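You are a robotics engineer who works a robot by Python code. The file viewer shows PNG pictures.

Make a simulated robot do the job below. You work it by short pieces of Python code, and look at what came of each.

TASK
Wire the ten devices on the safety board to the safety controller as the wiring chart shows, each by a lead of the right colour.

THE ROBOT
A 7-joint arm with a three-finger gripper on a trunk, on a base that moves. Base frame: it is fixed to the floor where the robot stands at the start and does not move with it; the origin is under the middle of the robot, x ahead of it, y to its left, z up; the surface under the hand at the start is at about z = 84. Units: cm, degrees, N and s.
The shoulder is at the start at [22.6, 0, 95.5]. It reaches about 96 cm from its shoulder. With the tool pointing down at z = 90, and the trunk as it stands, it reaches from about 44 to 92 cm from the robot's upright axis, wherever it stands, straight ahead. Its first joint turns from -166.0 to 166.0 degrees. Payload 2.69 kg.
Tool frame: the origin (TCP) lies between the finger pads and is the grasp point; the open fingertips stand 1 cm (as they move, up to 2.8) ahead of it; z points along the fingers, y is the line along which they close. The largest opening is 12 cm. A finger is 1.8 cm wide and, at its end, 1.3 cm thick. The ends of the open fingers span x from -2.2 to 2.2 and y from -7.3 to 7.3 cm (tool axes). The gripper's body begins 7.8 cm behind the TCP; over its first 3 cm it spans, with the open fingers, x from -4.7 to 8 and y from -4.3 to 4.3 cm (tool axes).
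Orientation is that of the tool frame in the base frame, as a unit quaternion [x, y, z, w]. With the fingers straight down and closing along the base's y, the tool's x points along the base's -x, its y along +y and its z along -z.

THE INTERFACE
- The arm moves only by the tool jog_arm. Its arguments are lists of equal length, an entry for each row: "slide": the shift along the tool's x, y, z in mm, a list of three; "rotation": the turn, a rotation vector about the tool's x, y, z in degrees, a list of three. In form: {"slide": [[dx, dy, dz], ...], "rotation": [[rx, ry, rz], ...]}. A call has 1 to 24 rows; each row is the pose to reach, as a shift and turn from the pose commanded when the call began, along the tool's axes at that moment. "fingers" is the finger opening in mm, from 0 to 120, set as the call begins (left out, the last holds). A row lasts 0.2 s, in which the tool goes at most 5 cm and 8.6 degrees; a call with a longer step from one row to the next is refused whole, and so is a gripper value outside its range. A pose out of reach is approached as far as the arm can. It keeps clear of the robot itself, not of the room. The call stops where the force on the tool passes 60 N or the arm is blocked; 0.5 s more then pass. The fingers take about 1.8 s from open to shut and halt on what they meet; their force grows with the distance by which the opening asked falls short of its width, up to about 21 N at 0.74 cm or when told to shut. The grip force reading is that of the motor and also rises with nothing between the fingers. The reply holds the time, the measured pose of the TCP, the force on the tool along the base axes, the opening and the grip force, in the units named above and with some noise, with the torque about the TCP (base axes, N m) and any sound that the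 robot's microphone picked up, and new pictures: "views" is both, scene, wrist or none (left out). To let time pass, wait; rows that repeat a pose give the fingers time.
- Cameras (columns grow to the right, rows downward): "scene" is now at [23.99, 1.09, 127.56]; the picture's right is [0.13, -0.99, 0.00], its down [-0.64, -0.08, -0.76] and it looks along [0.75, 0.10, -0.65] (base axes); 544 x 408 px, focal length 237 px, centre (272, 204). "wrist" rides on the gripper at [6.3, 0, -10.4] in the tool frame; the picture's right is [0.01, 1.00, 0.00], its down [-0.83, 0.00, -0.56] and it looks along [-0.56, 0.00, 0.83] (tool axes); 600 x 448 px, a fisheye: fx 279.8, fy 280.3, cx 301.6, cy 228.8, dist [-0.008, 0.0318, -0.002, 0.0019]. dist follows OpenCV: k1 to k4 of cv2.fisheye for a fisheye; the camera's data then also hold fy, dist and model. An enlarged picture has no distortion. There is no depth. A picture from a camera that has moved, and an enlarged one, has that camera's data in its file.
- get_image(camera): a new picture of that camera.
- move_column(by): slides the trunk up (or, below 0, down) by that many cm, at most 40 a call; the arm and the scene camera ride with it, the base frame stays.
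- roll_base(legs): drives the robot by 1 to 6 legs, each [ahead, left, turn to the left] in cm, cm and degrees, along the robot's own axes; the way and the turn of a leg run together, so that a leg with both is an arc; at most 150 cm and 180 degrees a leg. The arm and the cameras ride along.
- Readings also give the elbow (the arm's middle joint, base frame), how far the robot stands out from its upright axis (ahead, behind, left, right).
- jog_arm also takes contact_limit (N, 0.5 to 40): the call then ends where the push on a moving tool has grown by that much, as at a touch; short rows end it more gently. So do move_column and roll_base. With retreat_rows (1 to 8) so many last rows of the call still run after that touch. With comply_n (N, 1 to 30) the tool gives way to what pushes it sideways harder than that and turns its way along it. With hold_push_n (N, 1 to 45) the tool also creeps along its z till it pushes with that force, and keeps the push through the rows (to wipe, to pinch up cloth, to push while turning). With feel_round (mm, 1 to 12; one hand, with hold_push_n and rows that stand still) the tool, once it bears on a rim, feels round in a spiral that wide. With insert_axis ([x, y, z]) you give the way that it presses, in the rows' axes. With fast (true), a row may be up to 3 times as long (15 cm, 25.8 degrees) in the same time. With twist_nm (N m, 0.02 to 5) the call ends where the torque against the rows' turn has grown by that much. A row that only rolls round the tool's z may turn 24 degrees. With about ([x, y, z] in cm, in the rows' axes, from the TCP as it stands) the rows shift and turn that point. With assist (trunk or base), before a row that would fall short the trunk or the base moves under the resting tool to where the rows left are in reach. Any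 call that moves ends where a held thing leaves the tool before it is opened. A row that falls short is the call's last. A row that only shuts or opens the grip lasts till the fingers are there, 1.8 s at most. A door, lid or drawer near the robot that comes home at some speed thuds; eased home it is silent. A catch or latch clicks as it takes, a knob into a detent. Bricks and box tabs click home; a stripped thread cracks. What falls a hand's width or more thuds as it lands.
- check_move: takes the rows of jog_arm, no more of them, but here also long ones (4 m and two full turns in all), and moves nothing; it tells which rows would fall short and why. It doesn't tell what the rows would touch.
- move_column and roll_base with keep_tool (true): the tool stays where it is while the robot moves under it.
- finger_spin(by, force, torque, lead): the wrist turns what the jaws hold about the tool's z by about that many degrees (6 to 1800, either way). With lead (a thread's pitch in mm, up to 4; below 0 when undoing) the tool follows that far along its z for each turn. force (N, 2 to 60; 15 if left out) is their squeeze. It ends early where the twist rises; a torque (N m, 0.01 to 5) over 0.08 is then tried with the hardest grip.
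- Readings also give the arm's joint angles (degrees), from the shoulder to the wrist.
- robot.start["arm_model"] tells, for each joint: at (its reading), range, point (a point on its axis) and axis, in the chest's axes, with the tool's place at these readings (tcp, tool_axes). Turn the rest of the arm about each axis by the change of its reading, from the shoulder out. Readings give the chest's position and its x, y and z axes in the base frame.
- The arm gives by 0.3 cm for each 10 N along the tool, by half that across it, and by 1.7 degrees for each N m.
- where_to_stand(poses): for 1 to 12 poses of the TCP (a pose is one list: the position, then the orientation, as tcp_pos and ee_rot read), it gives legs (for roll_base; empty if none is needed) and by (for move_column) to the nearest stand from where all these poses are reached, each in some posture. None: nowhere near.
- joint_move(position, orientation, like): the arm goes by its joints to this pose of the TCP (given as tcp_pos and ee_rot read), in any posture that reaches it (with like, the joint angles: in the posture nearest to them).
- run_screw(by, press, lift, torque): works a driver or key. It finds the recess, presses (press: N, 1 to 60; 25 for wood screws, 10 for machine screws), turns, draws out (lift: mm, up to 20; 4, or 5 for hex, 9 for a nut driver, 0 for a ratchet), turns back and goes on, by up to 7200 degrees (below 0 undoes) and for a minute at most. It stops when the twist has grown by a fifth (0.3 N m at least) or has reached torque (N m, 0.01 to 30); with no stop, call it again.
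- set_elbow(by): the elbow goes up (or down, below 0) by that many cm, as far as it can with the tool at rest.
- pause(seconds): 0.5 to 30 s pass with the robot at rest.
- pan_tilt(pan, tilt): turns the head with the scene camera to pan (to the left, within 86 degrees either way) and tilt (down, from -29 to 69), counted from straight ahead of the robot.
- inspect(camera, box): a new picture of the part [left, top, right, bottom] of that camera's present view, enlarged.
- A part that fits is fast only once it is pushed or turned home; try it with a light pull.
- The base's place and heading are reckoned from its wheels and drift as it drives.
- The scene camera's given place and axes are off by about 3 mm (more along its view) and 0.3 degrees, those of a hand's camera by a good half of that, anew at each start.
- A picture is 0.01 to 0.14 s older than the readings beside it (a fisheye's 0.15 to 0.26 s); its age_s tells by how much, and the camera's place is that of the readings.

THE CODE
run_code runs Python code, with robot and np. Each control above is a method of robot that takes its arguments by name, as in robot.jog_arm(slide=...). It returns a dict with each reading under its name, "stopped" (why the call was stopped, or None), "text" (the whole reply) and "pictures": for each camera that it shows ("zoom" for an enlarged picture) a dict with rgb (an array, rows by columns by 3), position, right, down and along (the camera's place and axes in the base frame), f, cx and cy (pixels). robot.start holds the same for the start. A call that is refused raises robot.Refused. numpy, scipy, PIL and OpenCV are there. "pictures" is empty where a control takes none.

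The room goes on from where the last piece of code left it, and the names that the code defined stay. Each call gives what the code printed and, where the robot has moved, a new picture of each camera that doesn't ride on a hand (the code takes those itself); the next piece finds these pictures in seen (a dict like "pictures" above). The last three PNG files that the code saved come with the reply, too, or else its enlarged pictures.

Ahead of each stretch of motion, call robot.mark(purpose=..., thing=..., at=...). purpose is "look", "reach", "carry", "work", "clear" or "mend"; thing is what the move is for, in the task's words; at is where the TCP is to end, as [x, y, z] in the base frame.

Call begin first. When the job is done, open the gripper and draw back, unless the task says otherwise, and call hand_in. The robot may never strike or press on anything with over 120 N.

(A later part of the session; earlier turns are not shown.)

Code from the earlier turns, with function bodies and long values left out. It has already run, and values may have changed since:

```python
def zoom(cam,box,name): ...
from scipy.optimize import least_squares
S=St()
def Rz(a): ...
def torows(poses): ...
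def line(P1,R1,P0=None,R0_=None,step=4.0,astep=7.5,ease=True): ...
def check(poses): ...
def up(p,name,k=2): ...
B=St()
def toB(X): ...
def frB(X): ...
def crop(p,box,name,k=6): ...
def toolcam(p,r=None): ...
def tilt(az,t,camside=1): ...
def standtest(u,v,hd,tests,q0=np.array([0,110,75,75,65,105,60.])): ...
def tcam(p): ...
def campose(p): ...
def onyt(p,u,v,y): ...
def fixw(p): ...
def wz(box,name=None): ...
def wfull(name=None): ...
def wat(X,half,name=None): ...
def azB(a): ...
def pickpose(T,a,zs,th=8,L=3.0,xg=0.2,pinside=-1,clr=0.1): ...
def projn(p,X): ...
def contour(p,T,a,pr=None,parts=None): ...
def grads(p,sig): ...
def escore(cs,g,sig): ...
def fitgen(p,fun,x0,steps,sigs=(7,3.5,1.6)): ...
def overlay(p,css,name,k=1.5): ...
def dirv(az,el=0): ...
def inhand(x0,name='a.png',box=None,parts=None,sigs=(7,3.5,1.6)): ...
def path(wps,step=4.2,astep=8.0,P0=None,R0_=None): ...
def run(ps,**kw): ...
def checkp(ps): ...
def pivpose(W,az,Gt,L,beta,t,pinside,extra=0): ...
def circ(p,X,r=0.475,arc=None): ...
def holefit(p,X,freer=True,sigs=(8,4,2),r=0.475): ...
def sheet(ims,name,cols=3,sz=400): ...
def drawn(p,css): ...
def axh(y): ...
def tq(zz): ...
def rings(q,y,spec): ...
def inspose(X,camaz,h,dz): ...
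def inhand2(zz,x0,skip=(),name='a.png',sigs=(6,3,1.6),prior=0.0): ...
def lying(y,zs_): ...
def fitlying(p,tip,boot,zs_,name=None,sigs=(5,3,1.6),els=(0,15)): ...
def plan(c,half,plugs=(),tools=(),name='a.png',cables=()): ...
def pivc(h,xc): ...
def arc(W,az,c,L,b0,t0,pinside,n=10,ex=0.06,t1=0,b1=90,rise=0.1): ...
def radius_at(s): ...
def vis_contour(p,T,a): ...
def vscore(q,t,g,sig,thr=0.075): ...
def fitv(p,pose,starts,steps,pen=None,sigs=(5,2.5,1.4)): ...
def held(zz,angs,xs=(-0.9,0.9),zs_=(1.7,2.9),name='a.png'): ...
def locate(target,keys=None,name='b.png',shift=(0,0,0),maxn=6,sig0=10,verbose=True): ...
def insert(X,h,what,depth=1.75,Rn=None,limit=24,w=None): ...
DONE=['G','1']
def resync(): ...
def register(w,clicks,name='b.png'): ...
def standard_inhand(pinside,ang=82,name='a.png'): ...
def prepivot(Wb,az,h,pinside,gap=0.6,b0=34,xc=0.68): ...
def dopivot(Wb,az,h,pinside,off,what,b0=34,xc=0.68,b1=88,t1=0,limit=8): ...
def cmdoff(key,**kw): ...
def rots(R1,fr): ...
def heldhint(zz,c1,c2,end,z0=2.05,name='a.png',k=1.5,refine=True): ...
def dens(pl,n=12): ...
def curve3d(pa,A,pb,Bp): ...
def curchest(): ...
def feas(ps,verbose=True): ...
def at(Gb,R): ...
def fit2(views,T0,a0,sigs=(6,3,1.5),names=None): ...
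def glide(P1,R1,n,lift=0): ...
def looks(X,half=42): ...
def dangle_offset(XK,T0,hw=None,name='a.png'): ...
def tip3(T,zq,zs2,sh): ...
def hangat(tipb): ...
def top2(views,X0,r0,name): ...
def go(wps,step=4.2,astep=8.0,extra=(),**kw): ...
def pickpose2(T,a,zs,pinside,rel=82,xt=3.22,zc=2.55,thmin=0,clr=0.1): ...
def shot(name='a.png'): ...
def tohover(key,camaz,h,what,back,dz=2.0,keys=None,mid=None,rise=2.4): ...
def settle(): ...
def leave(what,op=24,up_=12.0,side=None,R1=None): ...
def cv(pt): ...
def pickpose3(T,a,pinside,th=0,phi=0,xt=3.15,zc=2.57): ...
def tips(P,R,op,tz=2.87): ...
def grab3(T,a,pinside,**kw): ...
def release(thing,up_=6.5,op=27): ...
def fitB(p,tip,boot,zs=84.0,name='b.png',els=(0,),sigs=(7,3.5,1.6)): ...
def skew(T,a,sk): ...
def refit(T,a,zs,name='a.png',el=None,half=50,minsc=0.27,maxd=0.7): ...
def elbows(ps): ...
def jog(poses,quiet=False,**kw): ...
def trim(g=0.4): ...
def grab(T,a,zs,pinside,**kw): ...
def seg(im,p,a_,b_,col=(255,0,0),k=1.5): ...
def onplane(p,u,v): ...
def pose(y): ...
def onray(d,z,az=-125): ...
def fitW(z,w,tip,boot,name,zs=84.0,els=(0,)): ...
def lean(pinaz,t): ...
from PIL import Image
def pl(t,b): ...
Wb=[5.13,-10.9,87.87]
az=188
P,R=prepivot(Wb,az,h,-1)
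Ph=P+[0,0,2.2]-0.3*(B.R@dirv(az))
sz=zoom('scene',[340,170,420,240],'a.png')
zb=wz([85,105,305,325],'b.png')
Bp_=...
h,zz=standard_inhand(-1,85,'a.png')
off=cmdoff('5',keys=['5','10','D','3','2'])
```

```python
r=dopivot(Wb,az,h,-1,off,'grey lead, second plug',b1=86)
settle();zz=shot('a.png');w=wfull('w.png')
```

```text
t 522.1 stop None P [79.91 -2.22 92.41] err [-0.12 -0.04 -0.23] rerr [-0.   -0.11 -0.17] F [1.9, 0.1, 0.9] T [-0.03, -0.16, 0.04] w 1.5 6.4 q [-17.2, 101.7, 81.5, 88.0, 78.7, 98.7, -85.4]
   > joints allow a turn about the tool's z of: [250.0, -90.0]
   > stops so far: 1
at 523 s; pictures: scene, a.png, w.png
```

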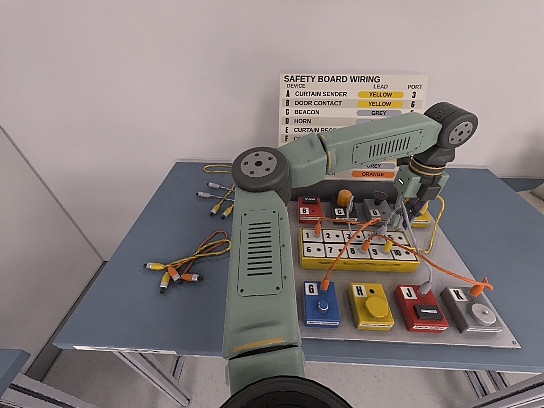

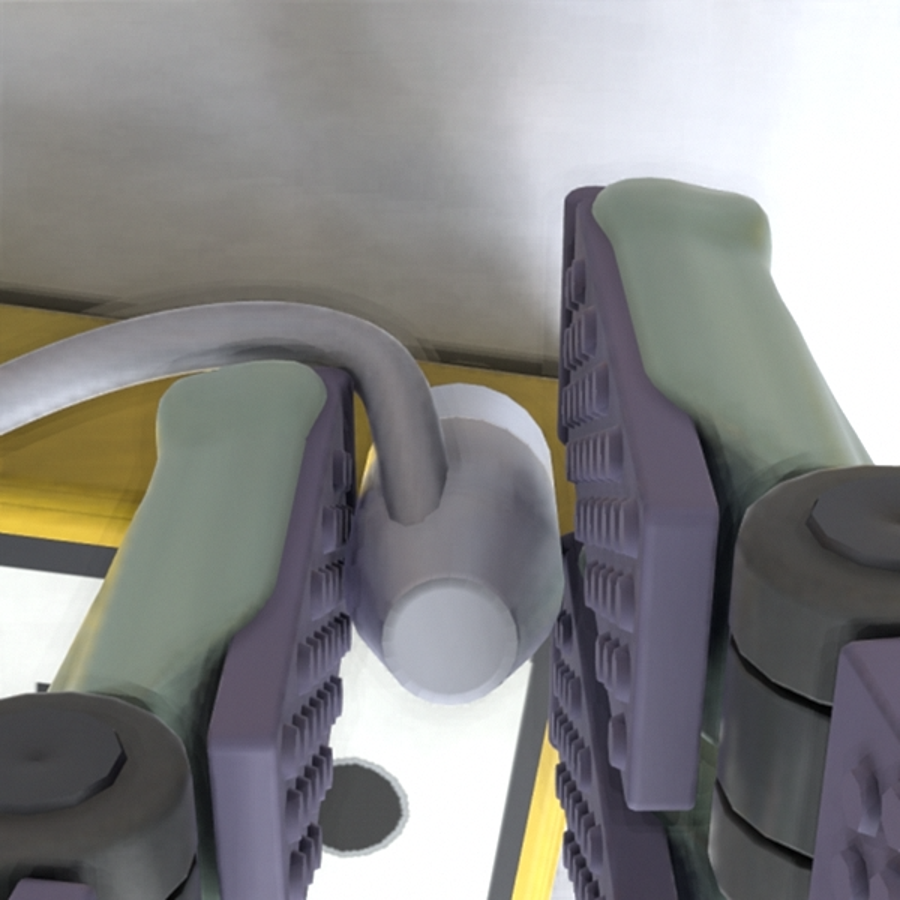

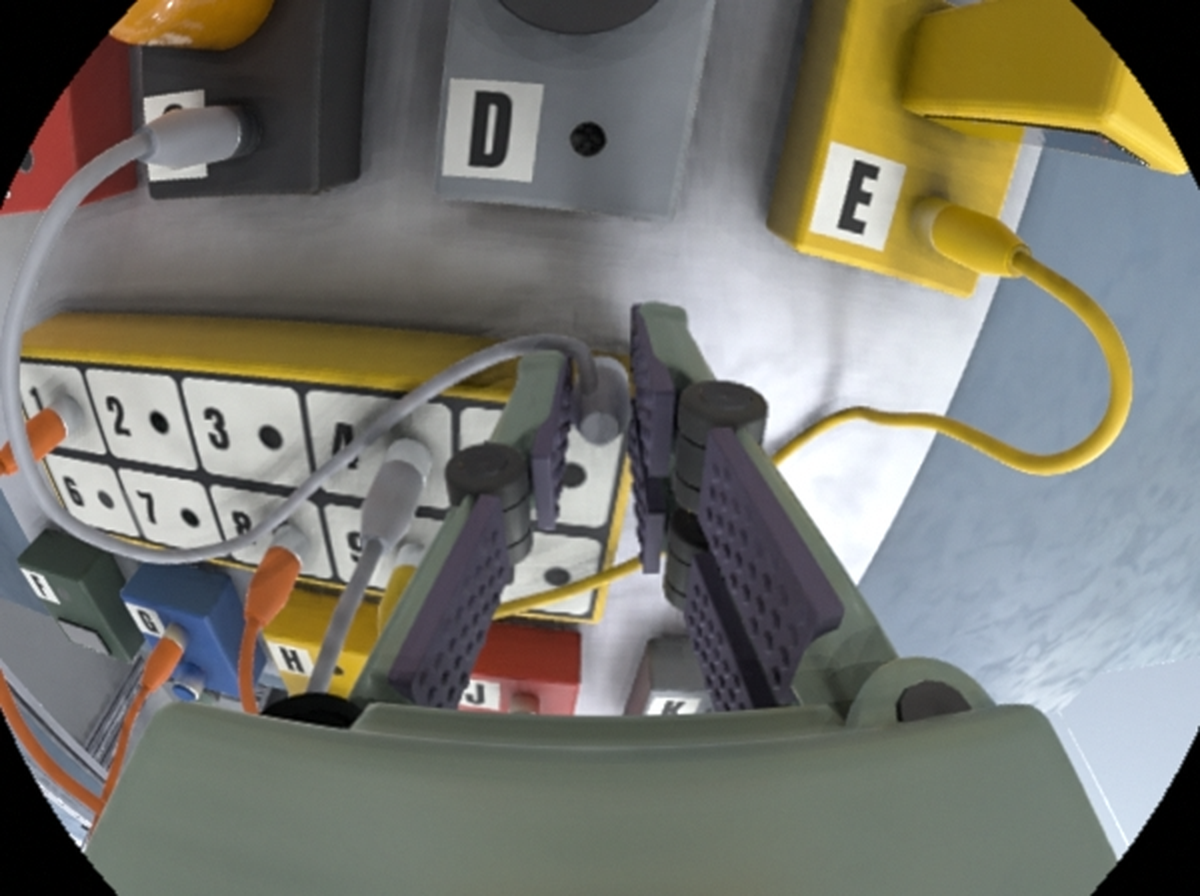

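```python
h=heldhint(zz,384,417,578,z0=1.85,name='c.png')
X,zz=tohover('5',8,h,'grey lead: second plug to port 5',-(B.R@dirv(az)),dz=1.6,keys=['5','D','3','2','10'],rise=2.6)
```

```text
hint fit [ -0.01   0.02   1.87 -11.91   0.  ] [ 0.62 -0.81  0.19  0.13]
held: tip [-0.76  0.05  5.11] angle [-11.59   0.92] G3 [-0.16  0.    2.18]
t 524.5 stop None P [76.31 -1.33 95.5 ] err [ 0.05 -0.07  0.02] rerr [ 0.13  0.24 -0.06] F [-0.8, 0.9, 0.1] T [0.0, 0.0, 0.02] w 1.5 18.4 q [-19.2, 107.9, 80.3, 100.5, 81.9, 98.1, -95.6]
   > joints allow a turn about the tool's z of: [260.0, -80.0]
   > stops so far: 1
   5 [-0.05 -0.07  0.  ] 0.432 0.16 False
   D [-0.05  0.07  0.  ] 0.465 0.41 True
   3 [-0.07  0.04  0.  ] 0.46 0.51 True
   2 [-0.05  0.02  0.  ] 0.46 0.54 True
   10 [-0.14  0.06  0.  ] 0.495 0.28 False
offset of 5 [-0.06  0.05 -0.01] from ['D', '3', '2']
at 525 s; pictures: scene, a.png, b.png, w.png
```

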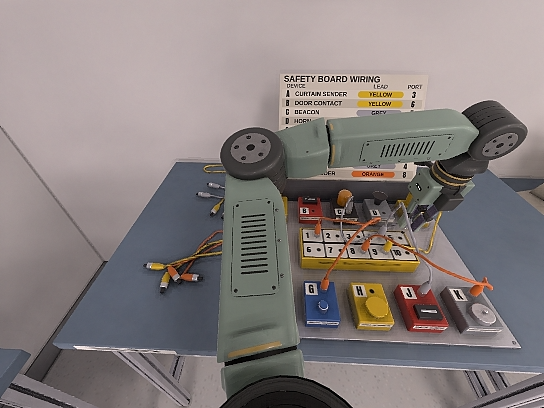

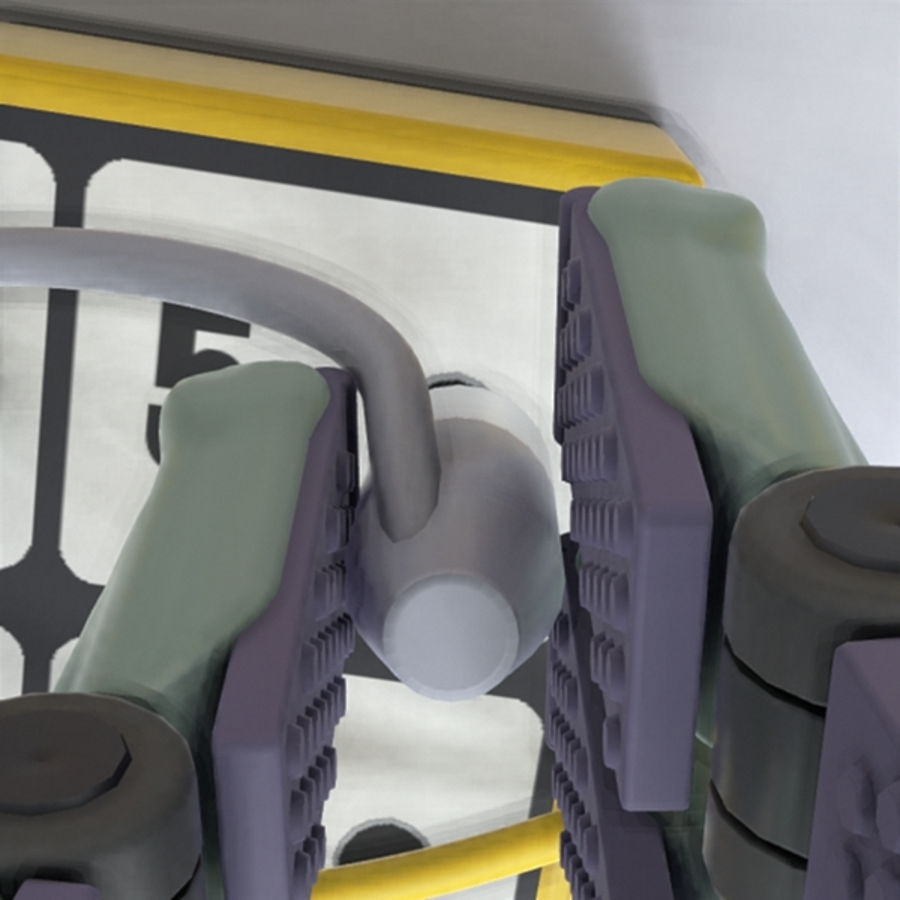

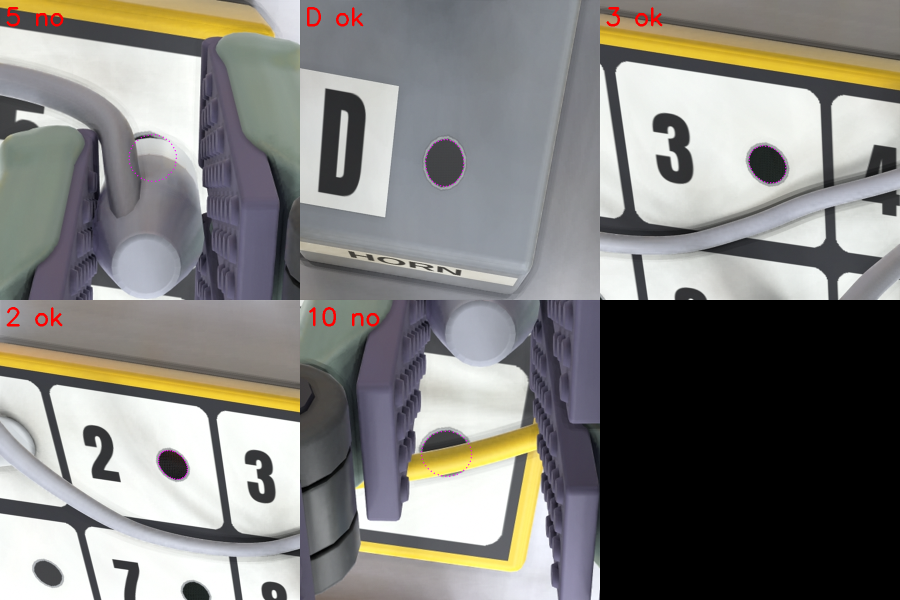

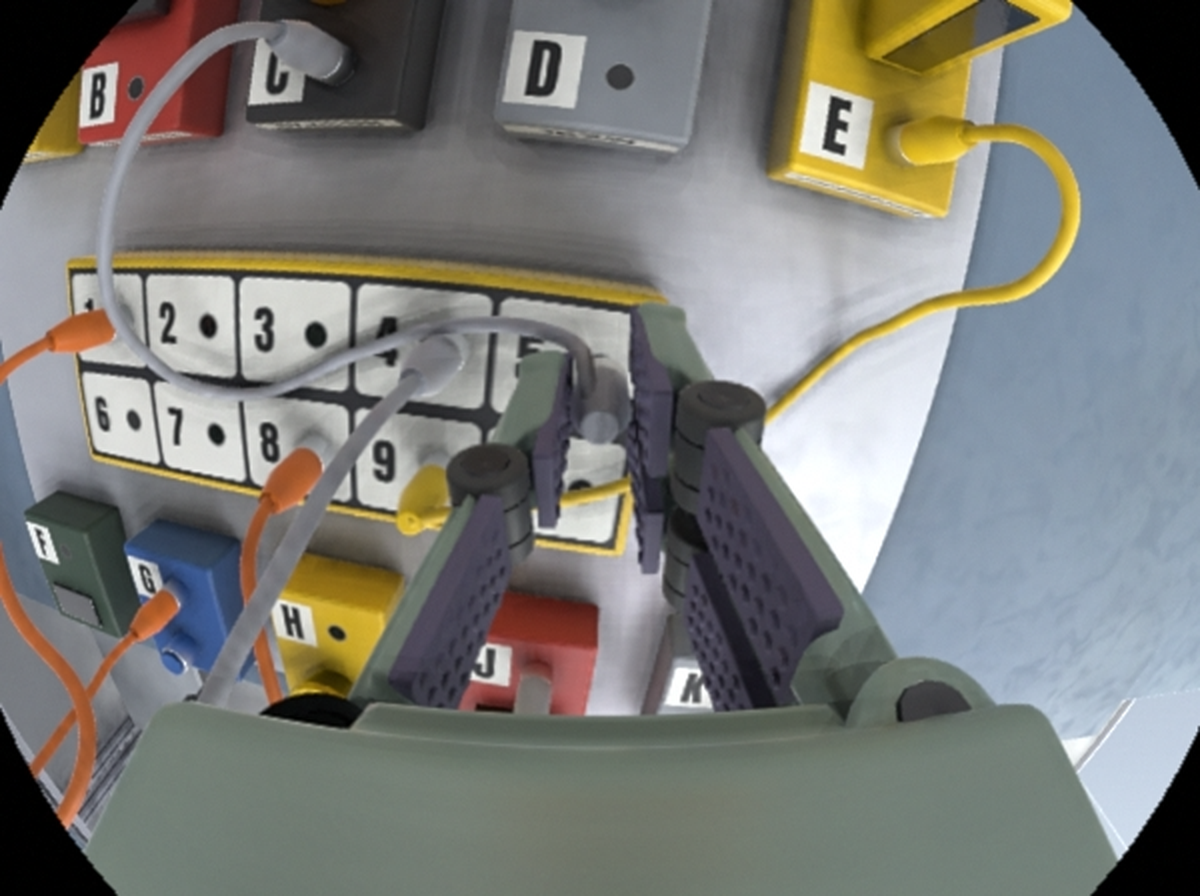

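```python
def heldend(zz,c1,c2,top,left,right,name='a.png',k=1.5,z0=2.0):
    q=tq(zz)
    def pose(y):
        a=axh(y);return np.array(y[:3])+3*a,a
    def f(v):
        y=[v[0],v[1],v[2],v[3],0];T,a=pose(y);e1=np.cross([0,1,0],a);e1/=np.linalg.norm(e1);e2=np.cross(a,e1)
        t=projn(q,np.array([T-s*a+r*e1 for s,r in[(1.1,.745),(2.21,.75),(5.09,.42)]]))[:,1]*k
        lr=np.sort(projn(q,np.array([T-5.09*a+r*e2 for r in(-.42,.42)]))[:,0]*k)
        return np.r_[(t-[c1,c2,top])/1.5,(lr-[left,right])/1.0,(v[2]-z0)/0.25]
    s=least_squares(f,[0,0,z0,-5]);y=np.r_[s.x,0];T,a=pose(y)
    if name: overlay(q,[{0:vis_contour(q,T,a)[0]}],name)
    print('end fit G3',y[:3],'angle',y[3],'tip',T,'res',s.fun);return np.r_[T,y[3:]]
hA=heldend(zz,386,418,573,383,518,'a.png')
hB=heldhint(zz,386,418,573,z0=2.0,name='b.png')
w=wfull()
for hh in (hA,hB): print(B.R.T@(X-(w['P']+w['R']@hh[:3])))
```

```text
end fit G3 [-0.22 -0.02  2.29] angle -11.906973811628244 tip [-0.84 -0.02  5.23] res [ 0.58 -0.75  0.2  -0.31  0.31  1.18]
hint fit [ -0.08   0.02   2.02 -12.35   0.  ] [ 0.74 -0.96  0.23  0.14]
held: tip [-0.81  0.04  5.18] angle [-11.89   0.77] G3 [-0.19  0.    2.24]
[-0.17  0.03 -1.59]
[-0.2   0.09 -1.65]
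at 525 s; pictures: a.png, b.png
```

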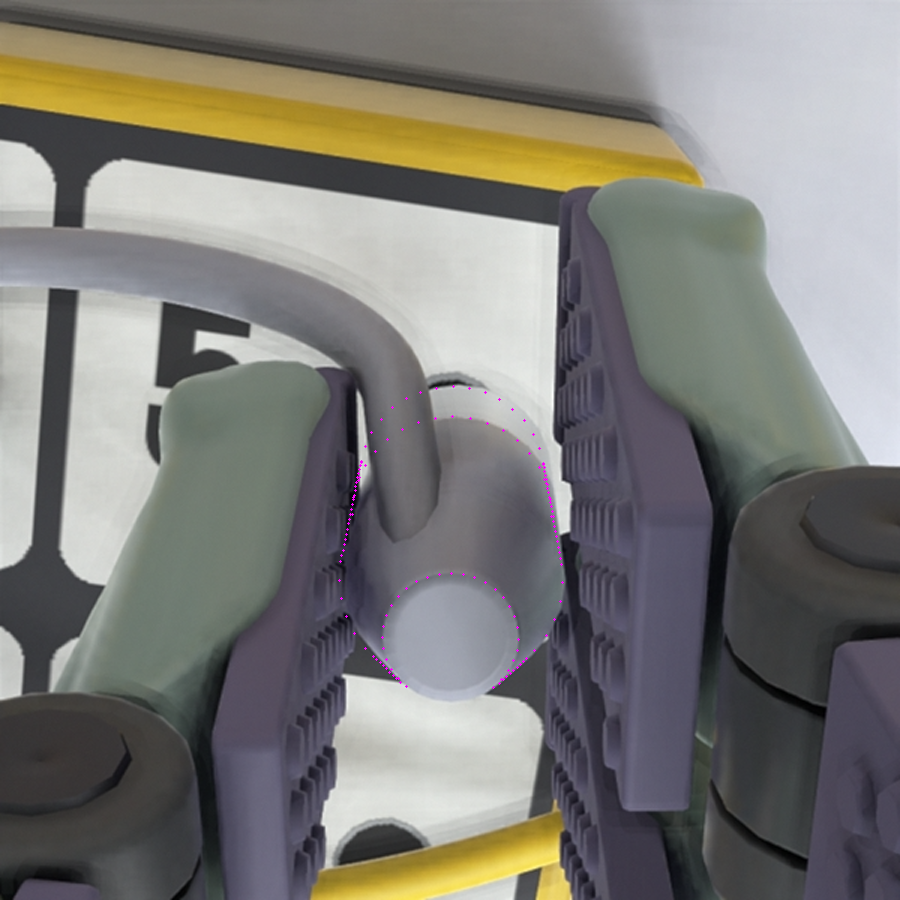

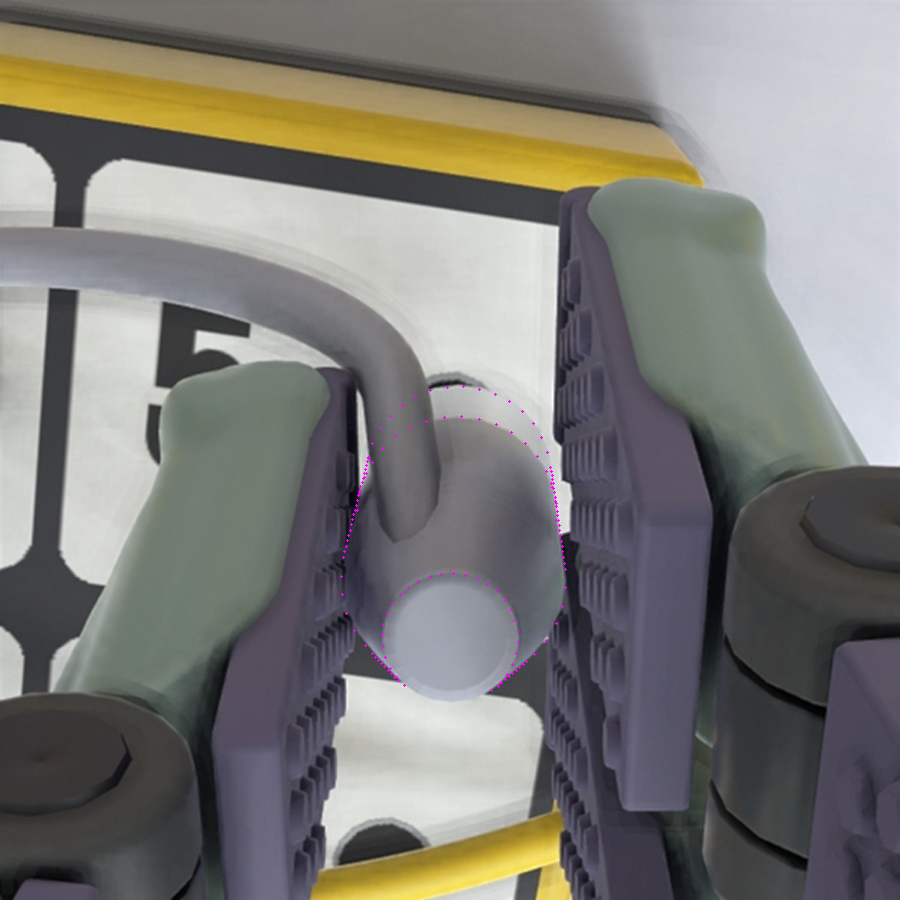

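```python
h=0.5*(hA+hB);X=X+B.R@[-0.03,-0.02,0]
r,snap=insert(X,h,'grey lead: plug into port 5',Rn=inspose(X,8,h,0)[1],depth=2.0,limit=28)
settle();zz=shot('a.png');w=wfull('w.png')
```

```text
hole minus tip [-0.22  0.04 -1.62]
t 527.3 stop None P [75.96 -1.27 92.41] err [-0.07 -0.14  0.55] rerr [-0.26 -0.15  0.02] F [0.7, -0.7, 12.7] T [0.01, 0.0, -0.05] w 1.5 18.7 q [-19.9, 104.9, 82.2, 104.1, 85.5, 95.7, -98.0]
   > joints allow a turn about the tool's z of: [270.0, -70.0]
   > heard: snap
   > stops so far: 1
depth 1.45 SNAP
at 528 s; pictures: scene, a.png, w.png
```

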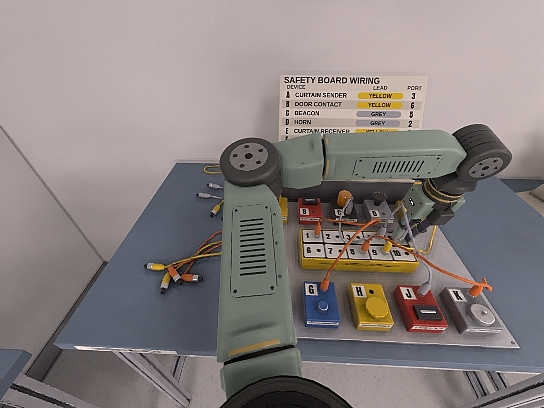

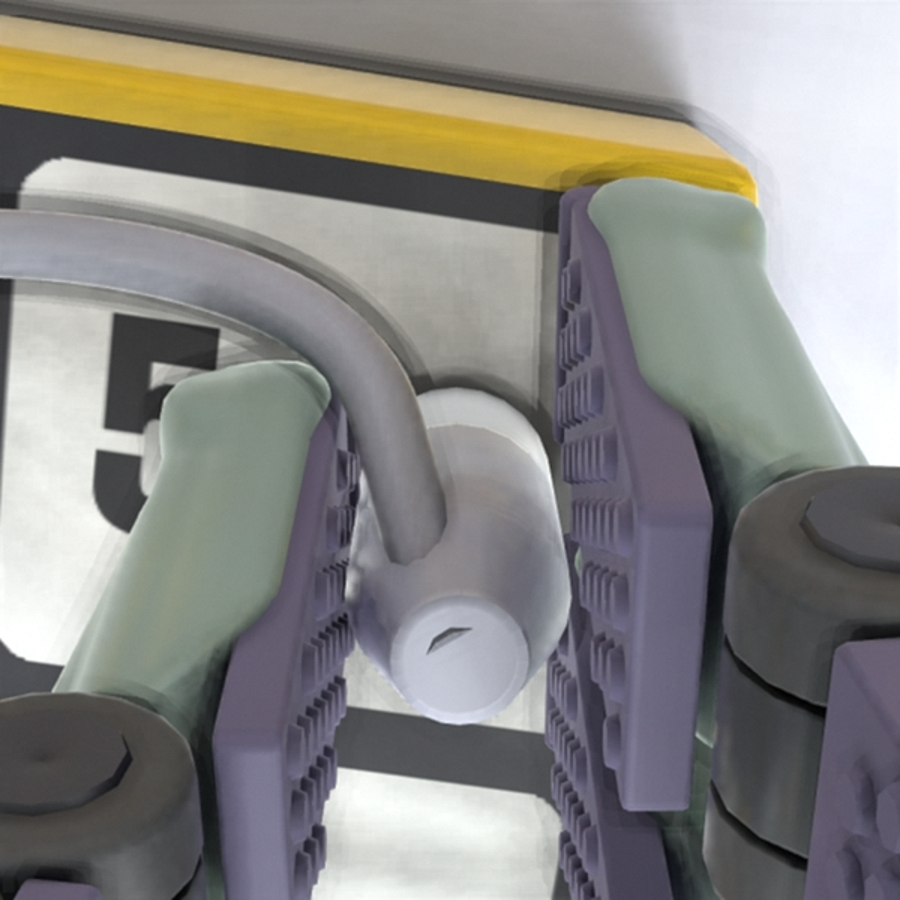

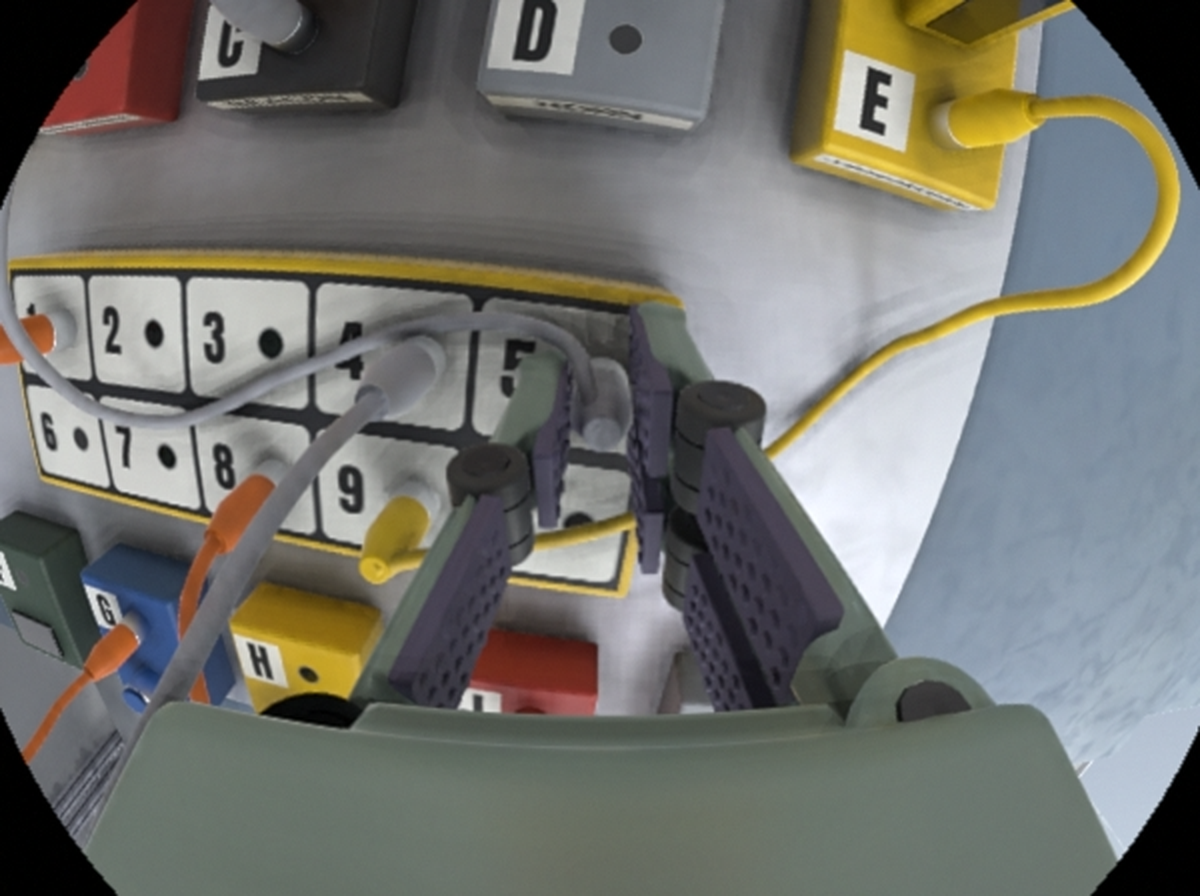

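```python
DONE.append('5')
release('grey lead at port 5',13,22)
P0=S.P.copy()
r=jog(path([(P0-3.5*S.R[:,2],S.R),(frB([6.0,-10,104]),tilt(0,0,1))],step=3.0),contact_limit=5)
settle();w=wfull('w.png');sz=zoom('scene',[290,170,450,290],'b.png')
```

```text
t 534.4 stop None P [ 79.85  -1.44 103.95] err [-0.14  0.12 -0.05] rerr [-0.23  0.02  0.14] F [0.9, -0.2, 0.1] T [-0.05, 0.0, 0.0] w 2.2 0.1 q [-15.2, 109.7, 74.5, 79.0, 72.5, 108.0, -74.6]
   > joints allow a turn about the tool's z of: [240.0, -100.0]
   > stops so far: 1
at 535 s; pictures: scene, w.png, b.png
```

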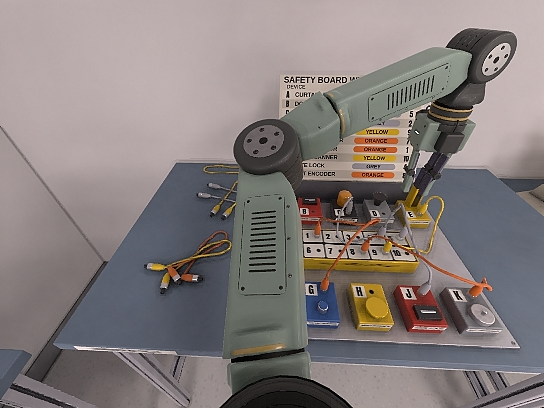

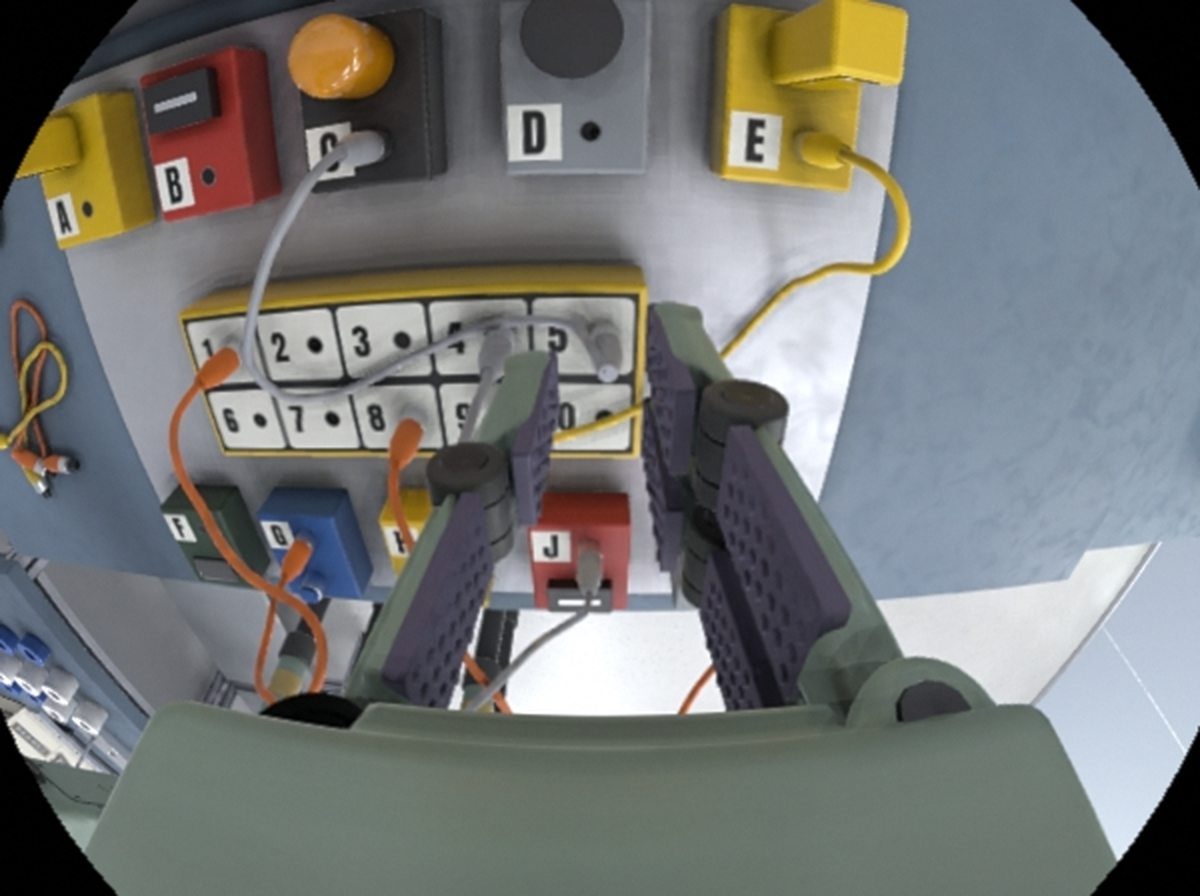

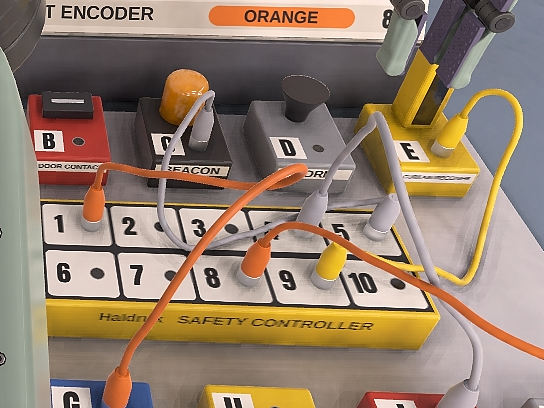

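```python
zb=wz([100,55,320,275],'a.png')
sz=zoom('scene',[325,185,421,257],'b.png')
Image.fromarray(sz['rgb']).resize((1088,816),Image.BICUBIC).save('b.png')
Image.fromarray(zb['rgb']).resize((1200,1200),Image.BICUBIC).save('a.png')
```

```text
at 535 s; pictures: b.png, a.png
```

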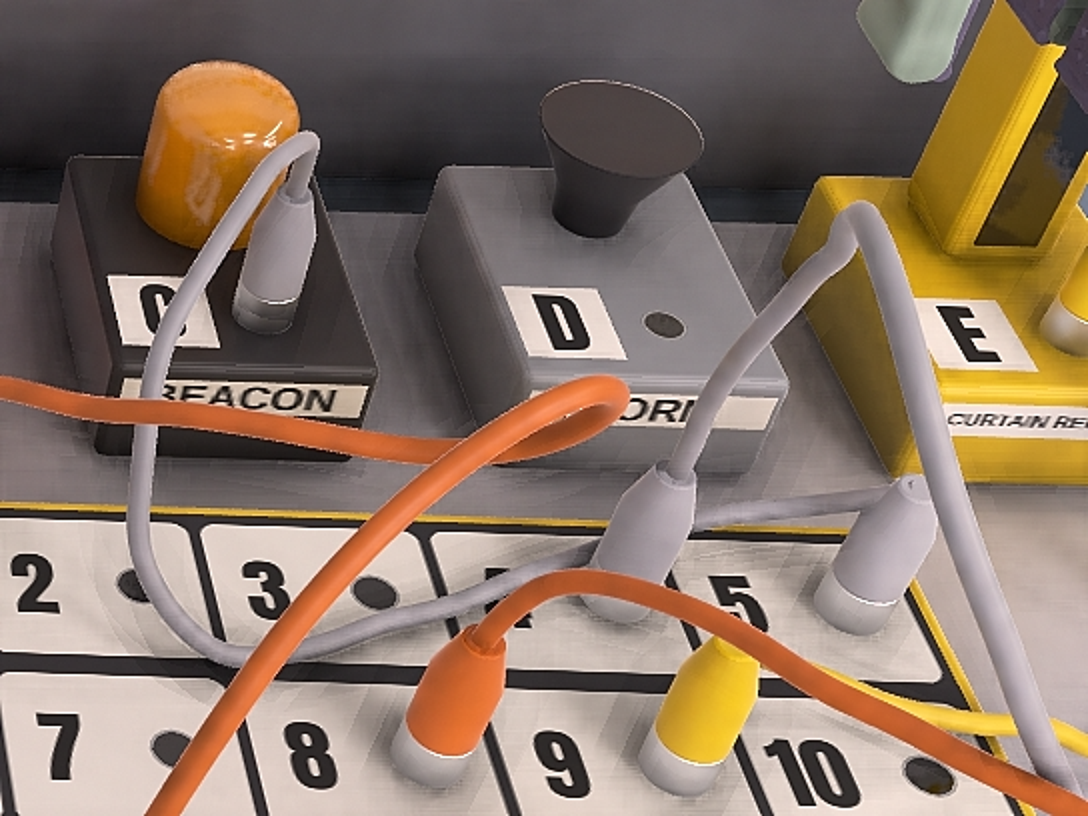

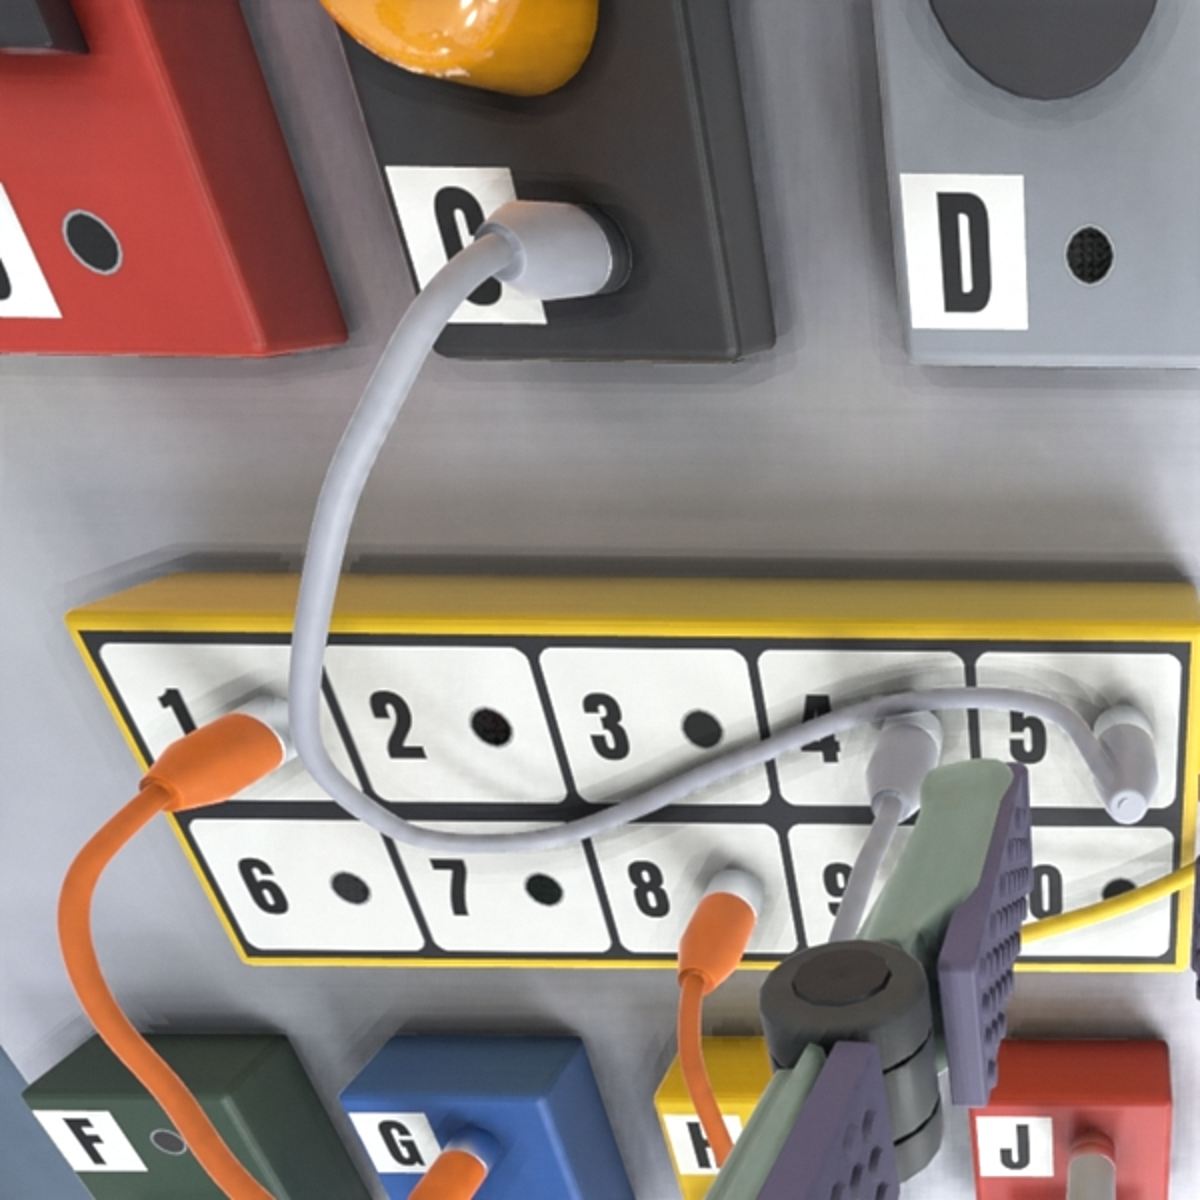

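```python
hf=lambda L:[(x/2,y/2) for x,y in L]
cc=curve3d(zb,hf([(480,258),(400,365),(335,500),(308,660),(310,750),(360,815),(450,845),(560,835),(680,790),(800,735),(920,698),(1030,700),(1090,750)]),sz,hf([(298,185),(308,140),(280,155),(230,225),(175,320),(148,400),(138,520),(150,590),(200,640),(250,657),(330,642),(450,605),(560,565),(700,520),(800,505),(880,497)]))
```

```text
(240.0, 129.0) [151.  83.] [12.24  0.53 93.15] 0.0
(200.0, 182.5) [132.  89.] [10.76  1.92 93.96] 0.0
(167.5, 250.0) [140.  78.] [ 9.06  2.36 96.07] 0.07
(154.0, 330.0) [153.  74.] [ 7.11  2.55 97.83] 0.01
(155.0, 375.0) [ 86. 163.] [ 4.44  5.35 94.96] 0.0
(180.0, 407.5) [ 72. 220.] [ 2.4   6.02 93.52] 0.04
(225.0, 422.5) [ 74. 289.] [ 0.52  5.88 91.26] 0.01
(280.0, 417.5) [112. 324.] [-0.01  4.06 89.7 ] 0.03
(340.0, 395.0) [175. 318.] [ 0.97  1.03 89.1 ] 0.02
(400.0, 367.5) [239. 298.] [ 2.4  -2.16 88.96] 0.01
(460.0, 349.0) [303. 275.] [ 3.5  -5.24 89.34] 0.06
(515.0, 350.0) [371. 257.] [ 3.81 -7.97 90.34] 0.03
(545.0, 375.0) [417. 251.] [ 3.11 -9.34 91.53] 0.0
at 535 s; pictures: none, as the robot has not moved
```

```python
trim()
Rk=tilt(-16,0,1);Pk=frB([2.9,5.85,95.5])
robot.mark(purpose='mend',thing='grey C-5 loop drooping over ports 2 and 3: take hold of it',at=Pk.tolist())
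r=go([(frB([4.8,1,102.5]),tilt(-10,0,1)),(Pk+[0,0,3.4],Rk)],extra=[(Pk,Rk),(frB([16,-1.5,106]),tilt(30,0,1))])
settle();w=wfull('w.png');sz=zoom('scene',[290,170,410,260],'b.png')
print(projn(w,cc[[4,5,6,7]])*2)
```

```text
t 536.6 stop None P [79.61 14.66 98.73] err [-0.18  0.07 -0.17] rerr [ 0.06 -0.25 -0.14] F [-1.0, -0.6, -0.3] T [0.04, -0.02, -0.02] w 2.2 0.1 q [-43.9, 106.5, 72.0, 105.9, 69.0, 101.9, -55.9]
   > joints allow a turn about the tool's z of: [230.0, -120.0]
   > stops so far: 1
[[607.04 312.83]
 [603.44 366.55]
 [622.05 386.17]
 [671.67 367.75]]
at 537 s; pictures: scene, w.png, b.png
```

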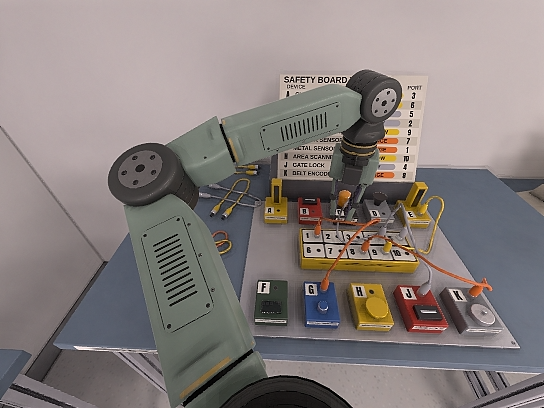

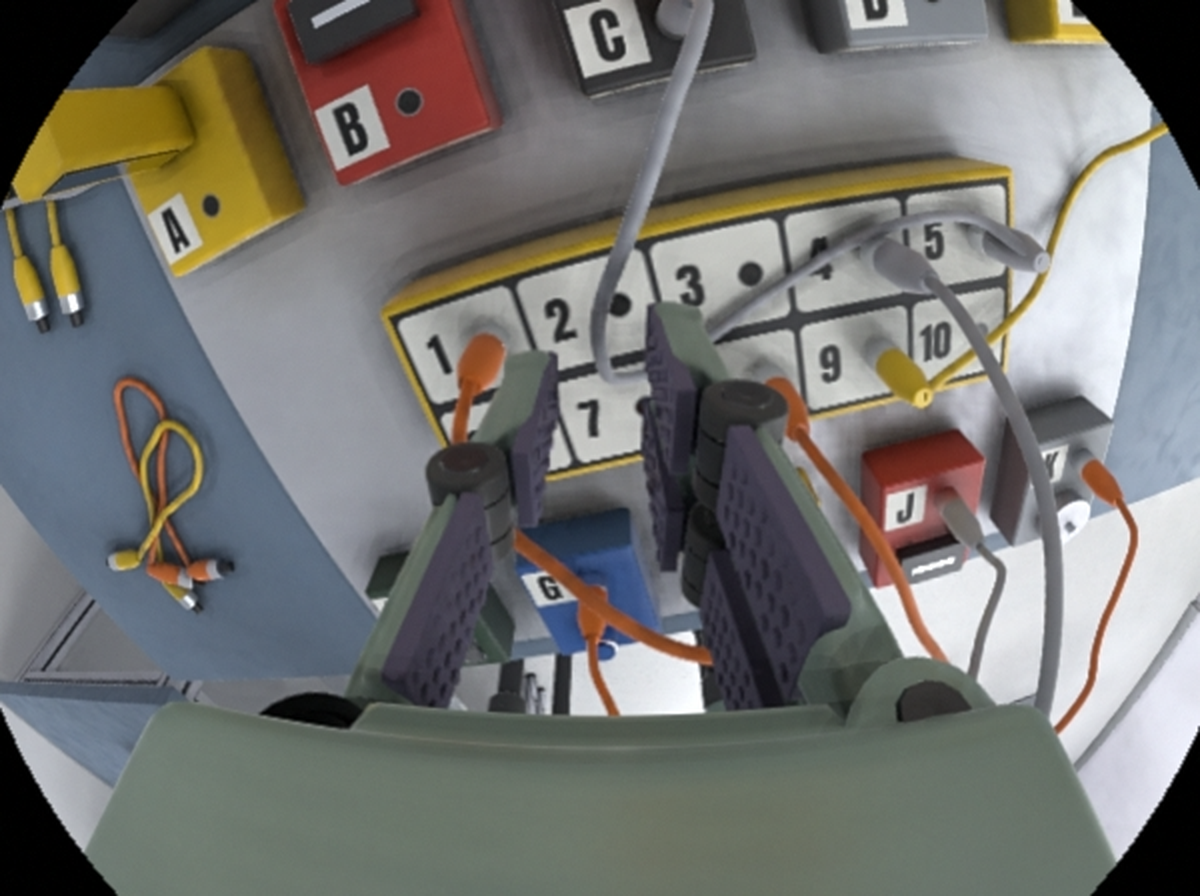

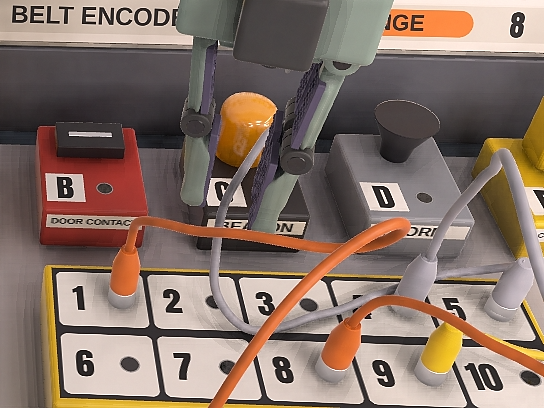

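```python
r=jog([(Pk+[0,0,z_],Rk) for z_ in (2.2,0.8,0)],contact_limit=4,quiet=True)
r=jog([(Pk,Rk)],fingers=3)
Pe=frB([15.0,-1.2,105.3]);Re=tilt(25,0,1)
robot.mark(purpose='mend',thing='grey C-5 loop: stand it up clear of ports 2 and 3',at=Pe.tolist())
r=jog(path([(frB([4.5,5.0,99]),tilt(-12,0,1)),(frB([9.5,2.5,104]),tilt(5,0,1)),(Pe,Re)],step=3.0),contact_limit=3.5)
settle();w=wfull('w.png');sz=zoom('scene',[290,140,450,260],'b.png')
```

```text
t 539.6 stop None P [79.68 14.56 95.45] err [-0.11 -0.03 -0.05] rerr [ 0.2  -0.16  0.11] F [0.4, 0.1, -0.5] T [0.01, 0.01, -0.02] w 0.43 4.9 q [-44.2, 104.3, 75.1, 108.3, 71.7, 99.3, -56.7]
   > mean force: [0.18, -0.14, -0.09]
   > joints allow a turn about the tool's z of: [230.0, -120.0]
   > stops so far: 1
t 547.5 stop None P [ 90.69   5.35 105.2 ] err [ 0.27 -0.13 -0.1 ] rerr [ 0.03 -0.23  0.28] F [-1.0, 0.1, -2.5] T [0.01, 0.05, -0.02] w 0.43 5.2 q [-20.3, 115.0, 83.8, 64.9, 69.4, 105.5, -79.0]
   > joints allow a turn about the tool's z of: [250.0, -90.0]
   > stops so far: 1
at 548 s; pictures: scene, w.png, b.png
```

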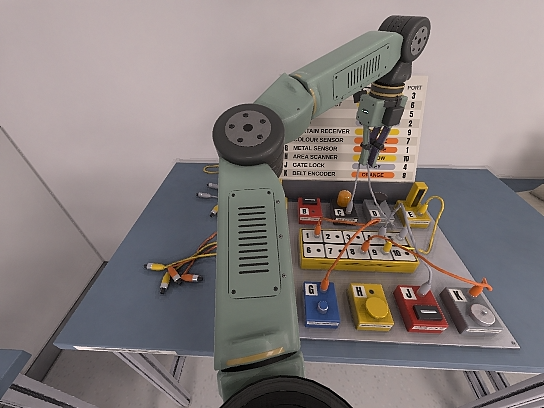

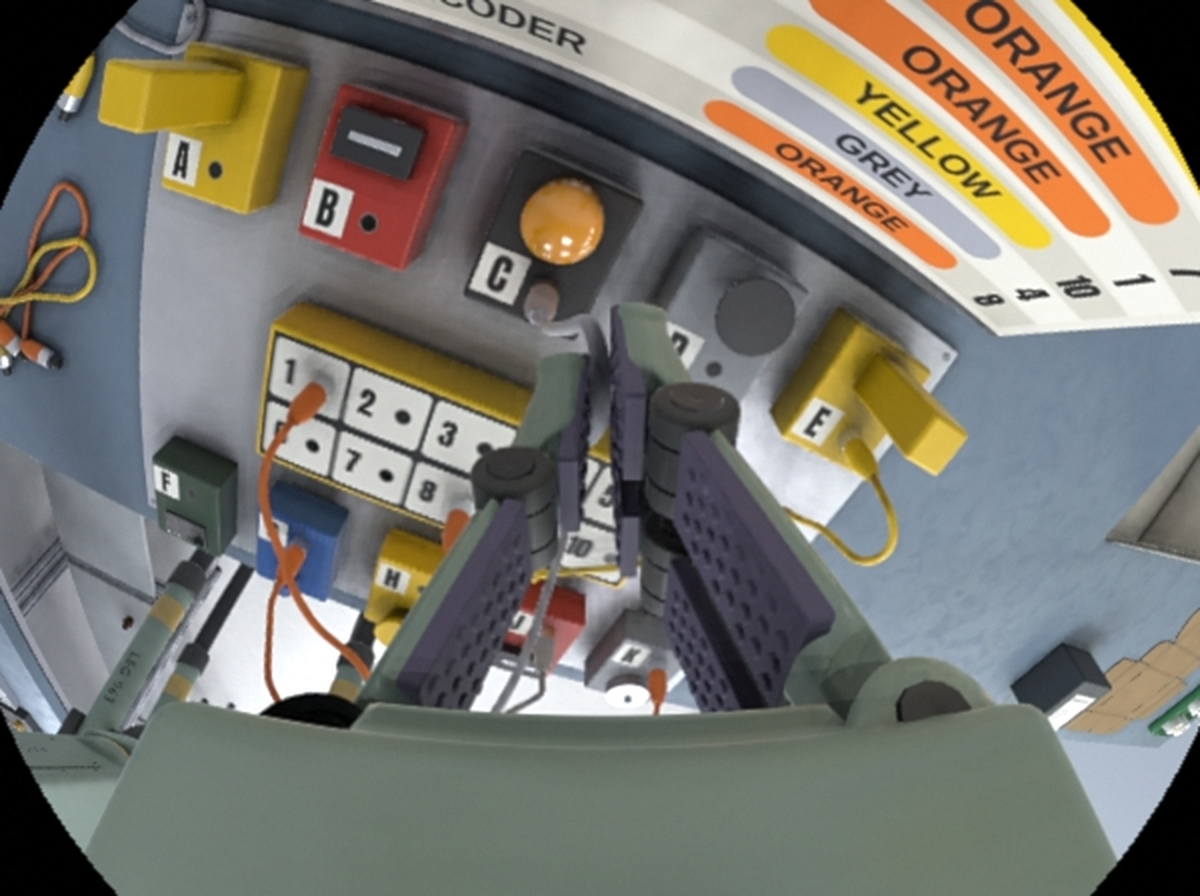

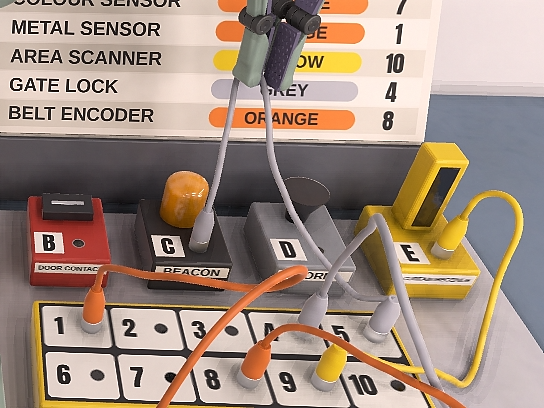

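```python
robot.mark(purpose='clear',thing='grey C-5 loop',at=(S.P+[0,0,4]).tolist())
P0=S.P.copy()
r=jog([(P0-[0,0,0.6],S.R)],fingers=26,quiet=True)
r=jog([(P0+[0,0,1.0],S.R),(P0+[0,0,3.5],S.R)],contact_limit=4)
settle();w=wfull('w.png');sz=zoom('scene',[290,140,450,260],'b.png');sz2=zoom('scene',[330,195,374,228],'a.png')
```

```text
t 551.0 stop None P [ 90.38   5.46 108.72] err [-0.04 -0.02 -0.08] rerr [ 0.03 -0.23  0.05] F [0.0, -0.3, 0.1] T [-0.02, 0.01, 0.01] w 2.56 0.0 q [-18.4, 117.7, 83.1, 59.8, 68.6, 108.9, -76.9]
   > joints allow a turn about the tool's z of: [250.0, -90.0]
   > stops so far: 1
at 551 s; pictures: scene, w.png, b.png, a.png
```

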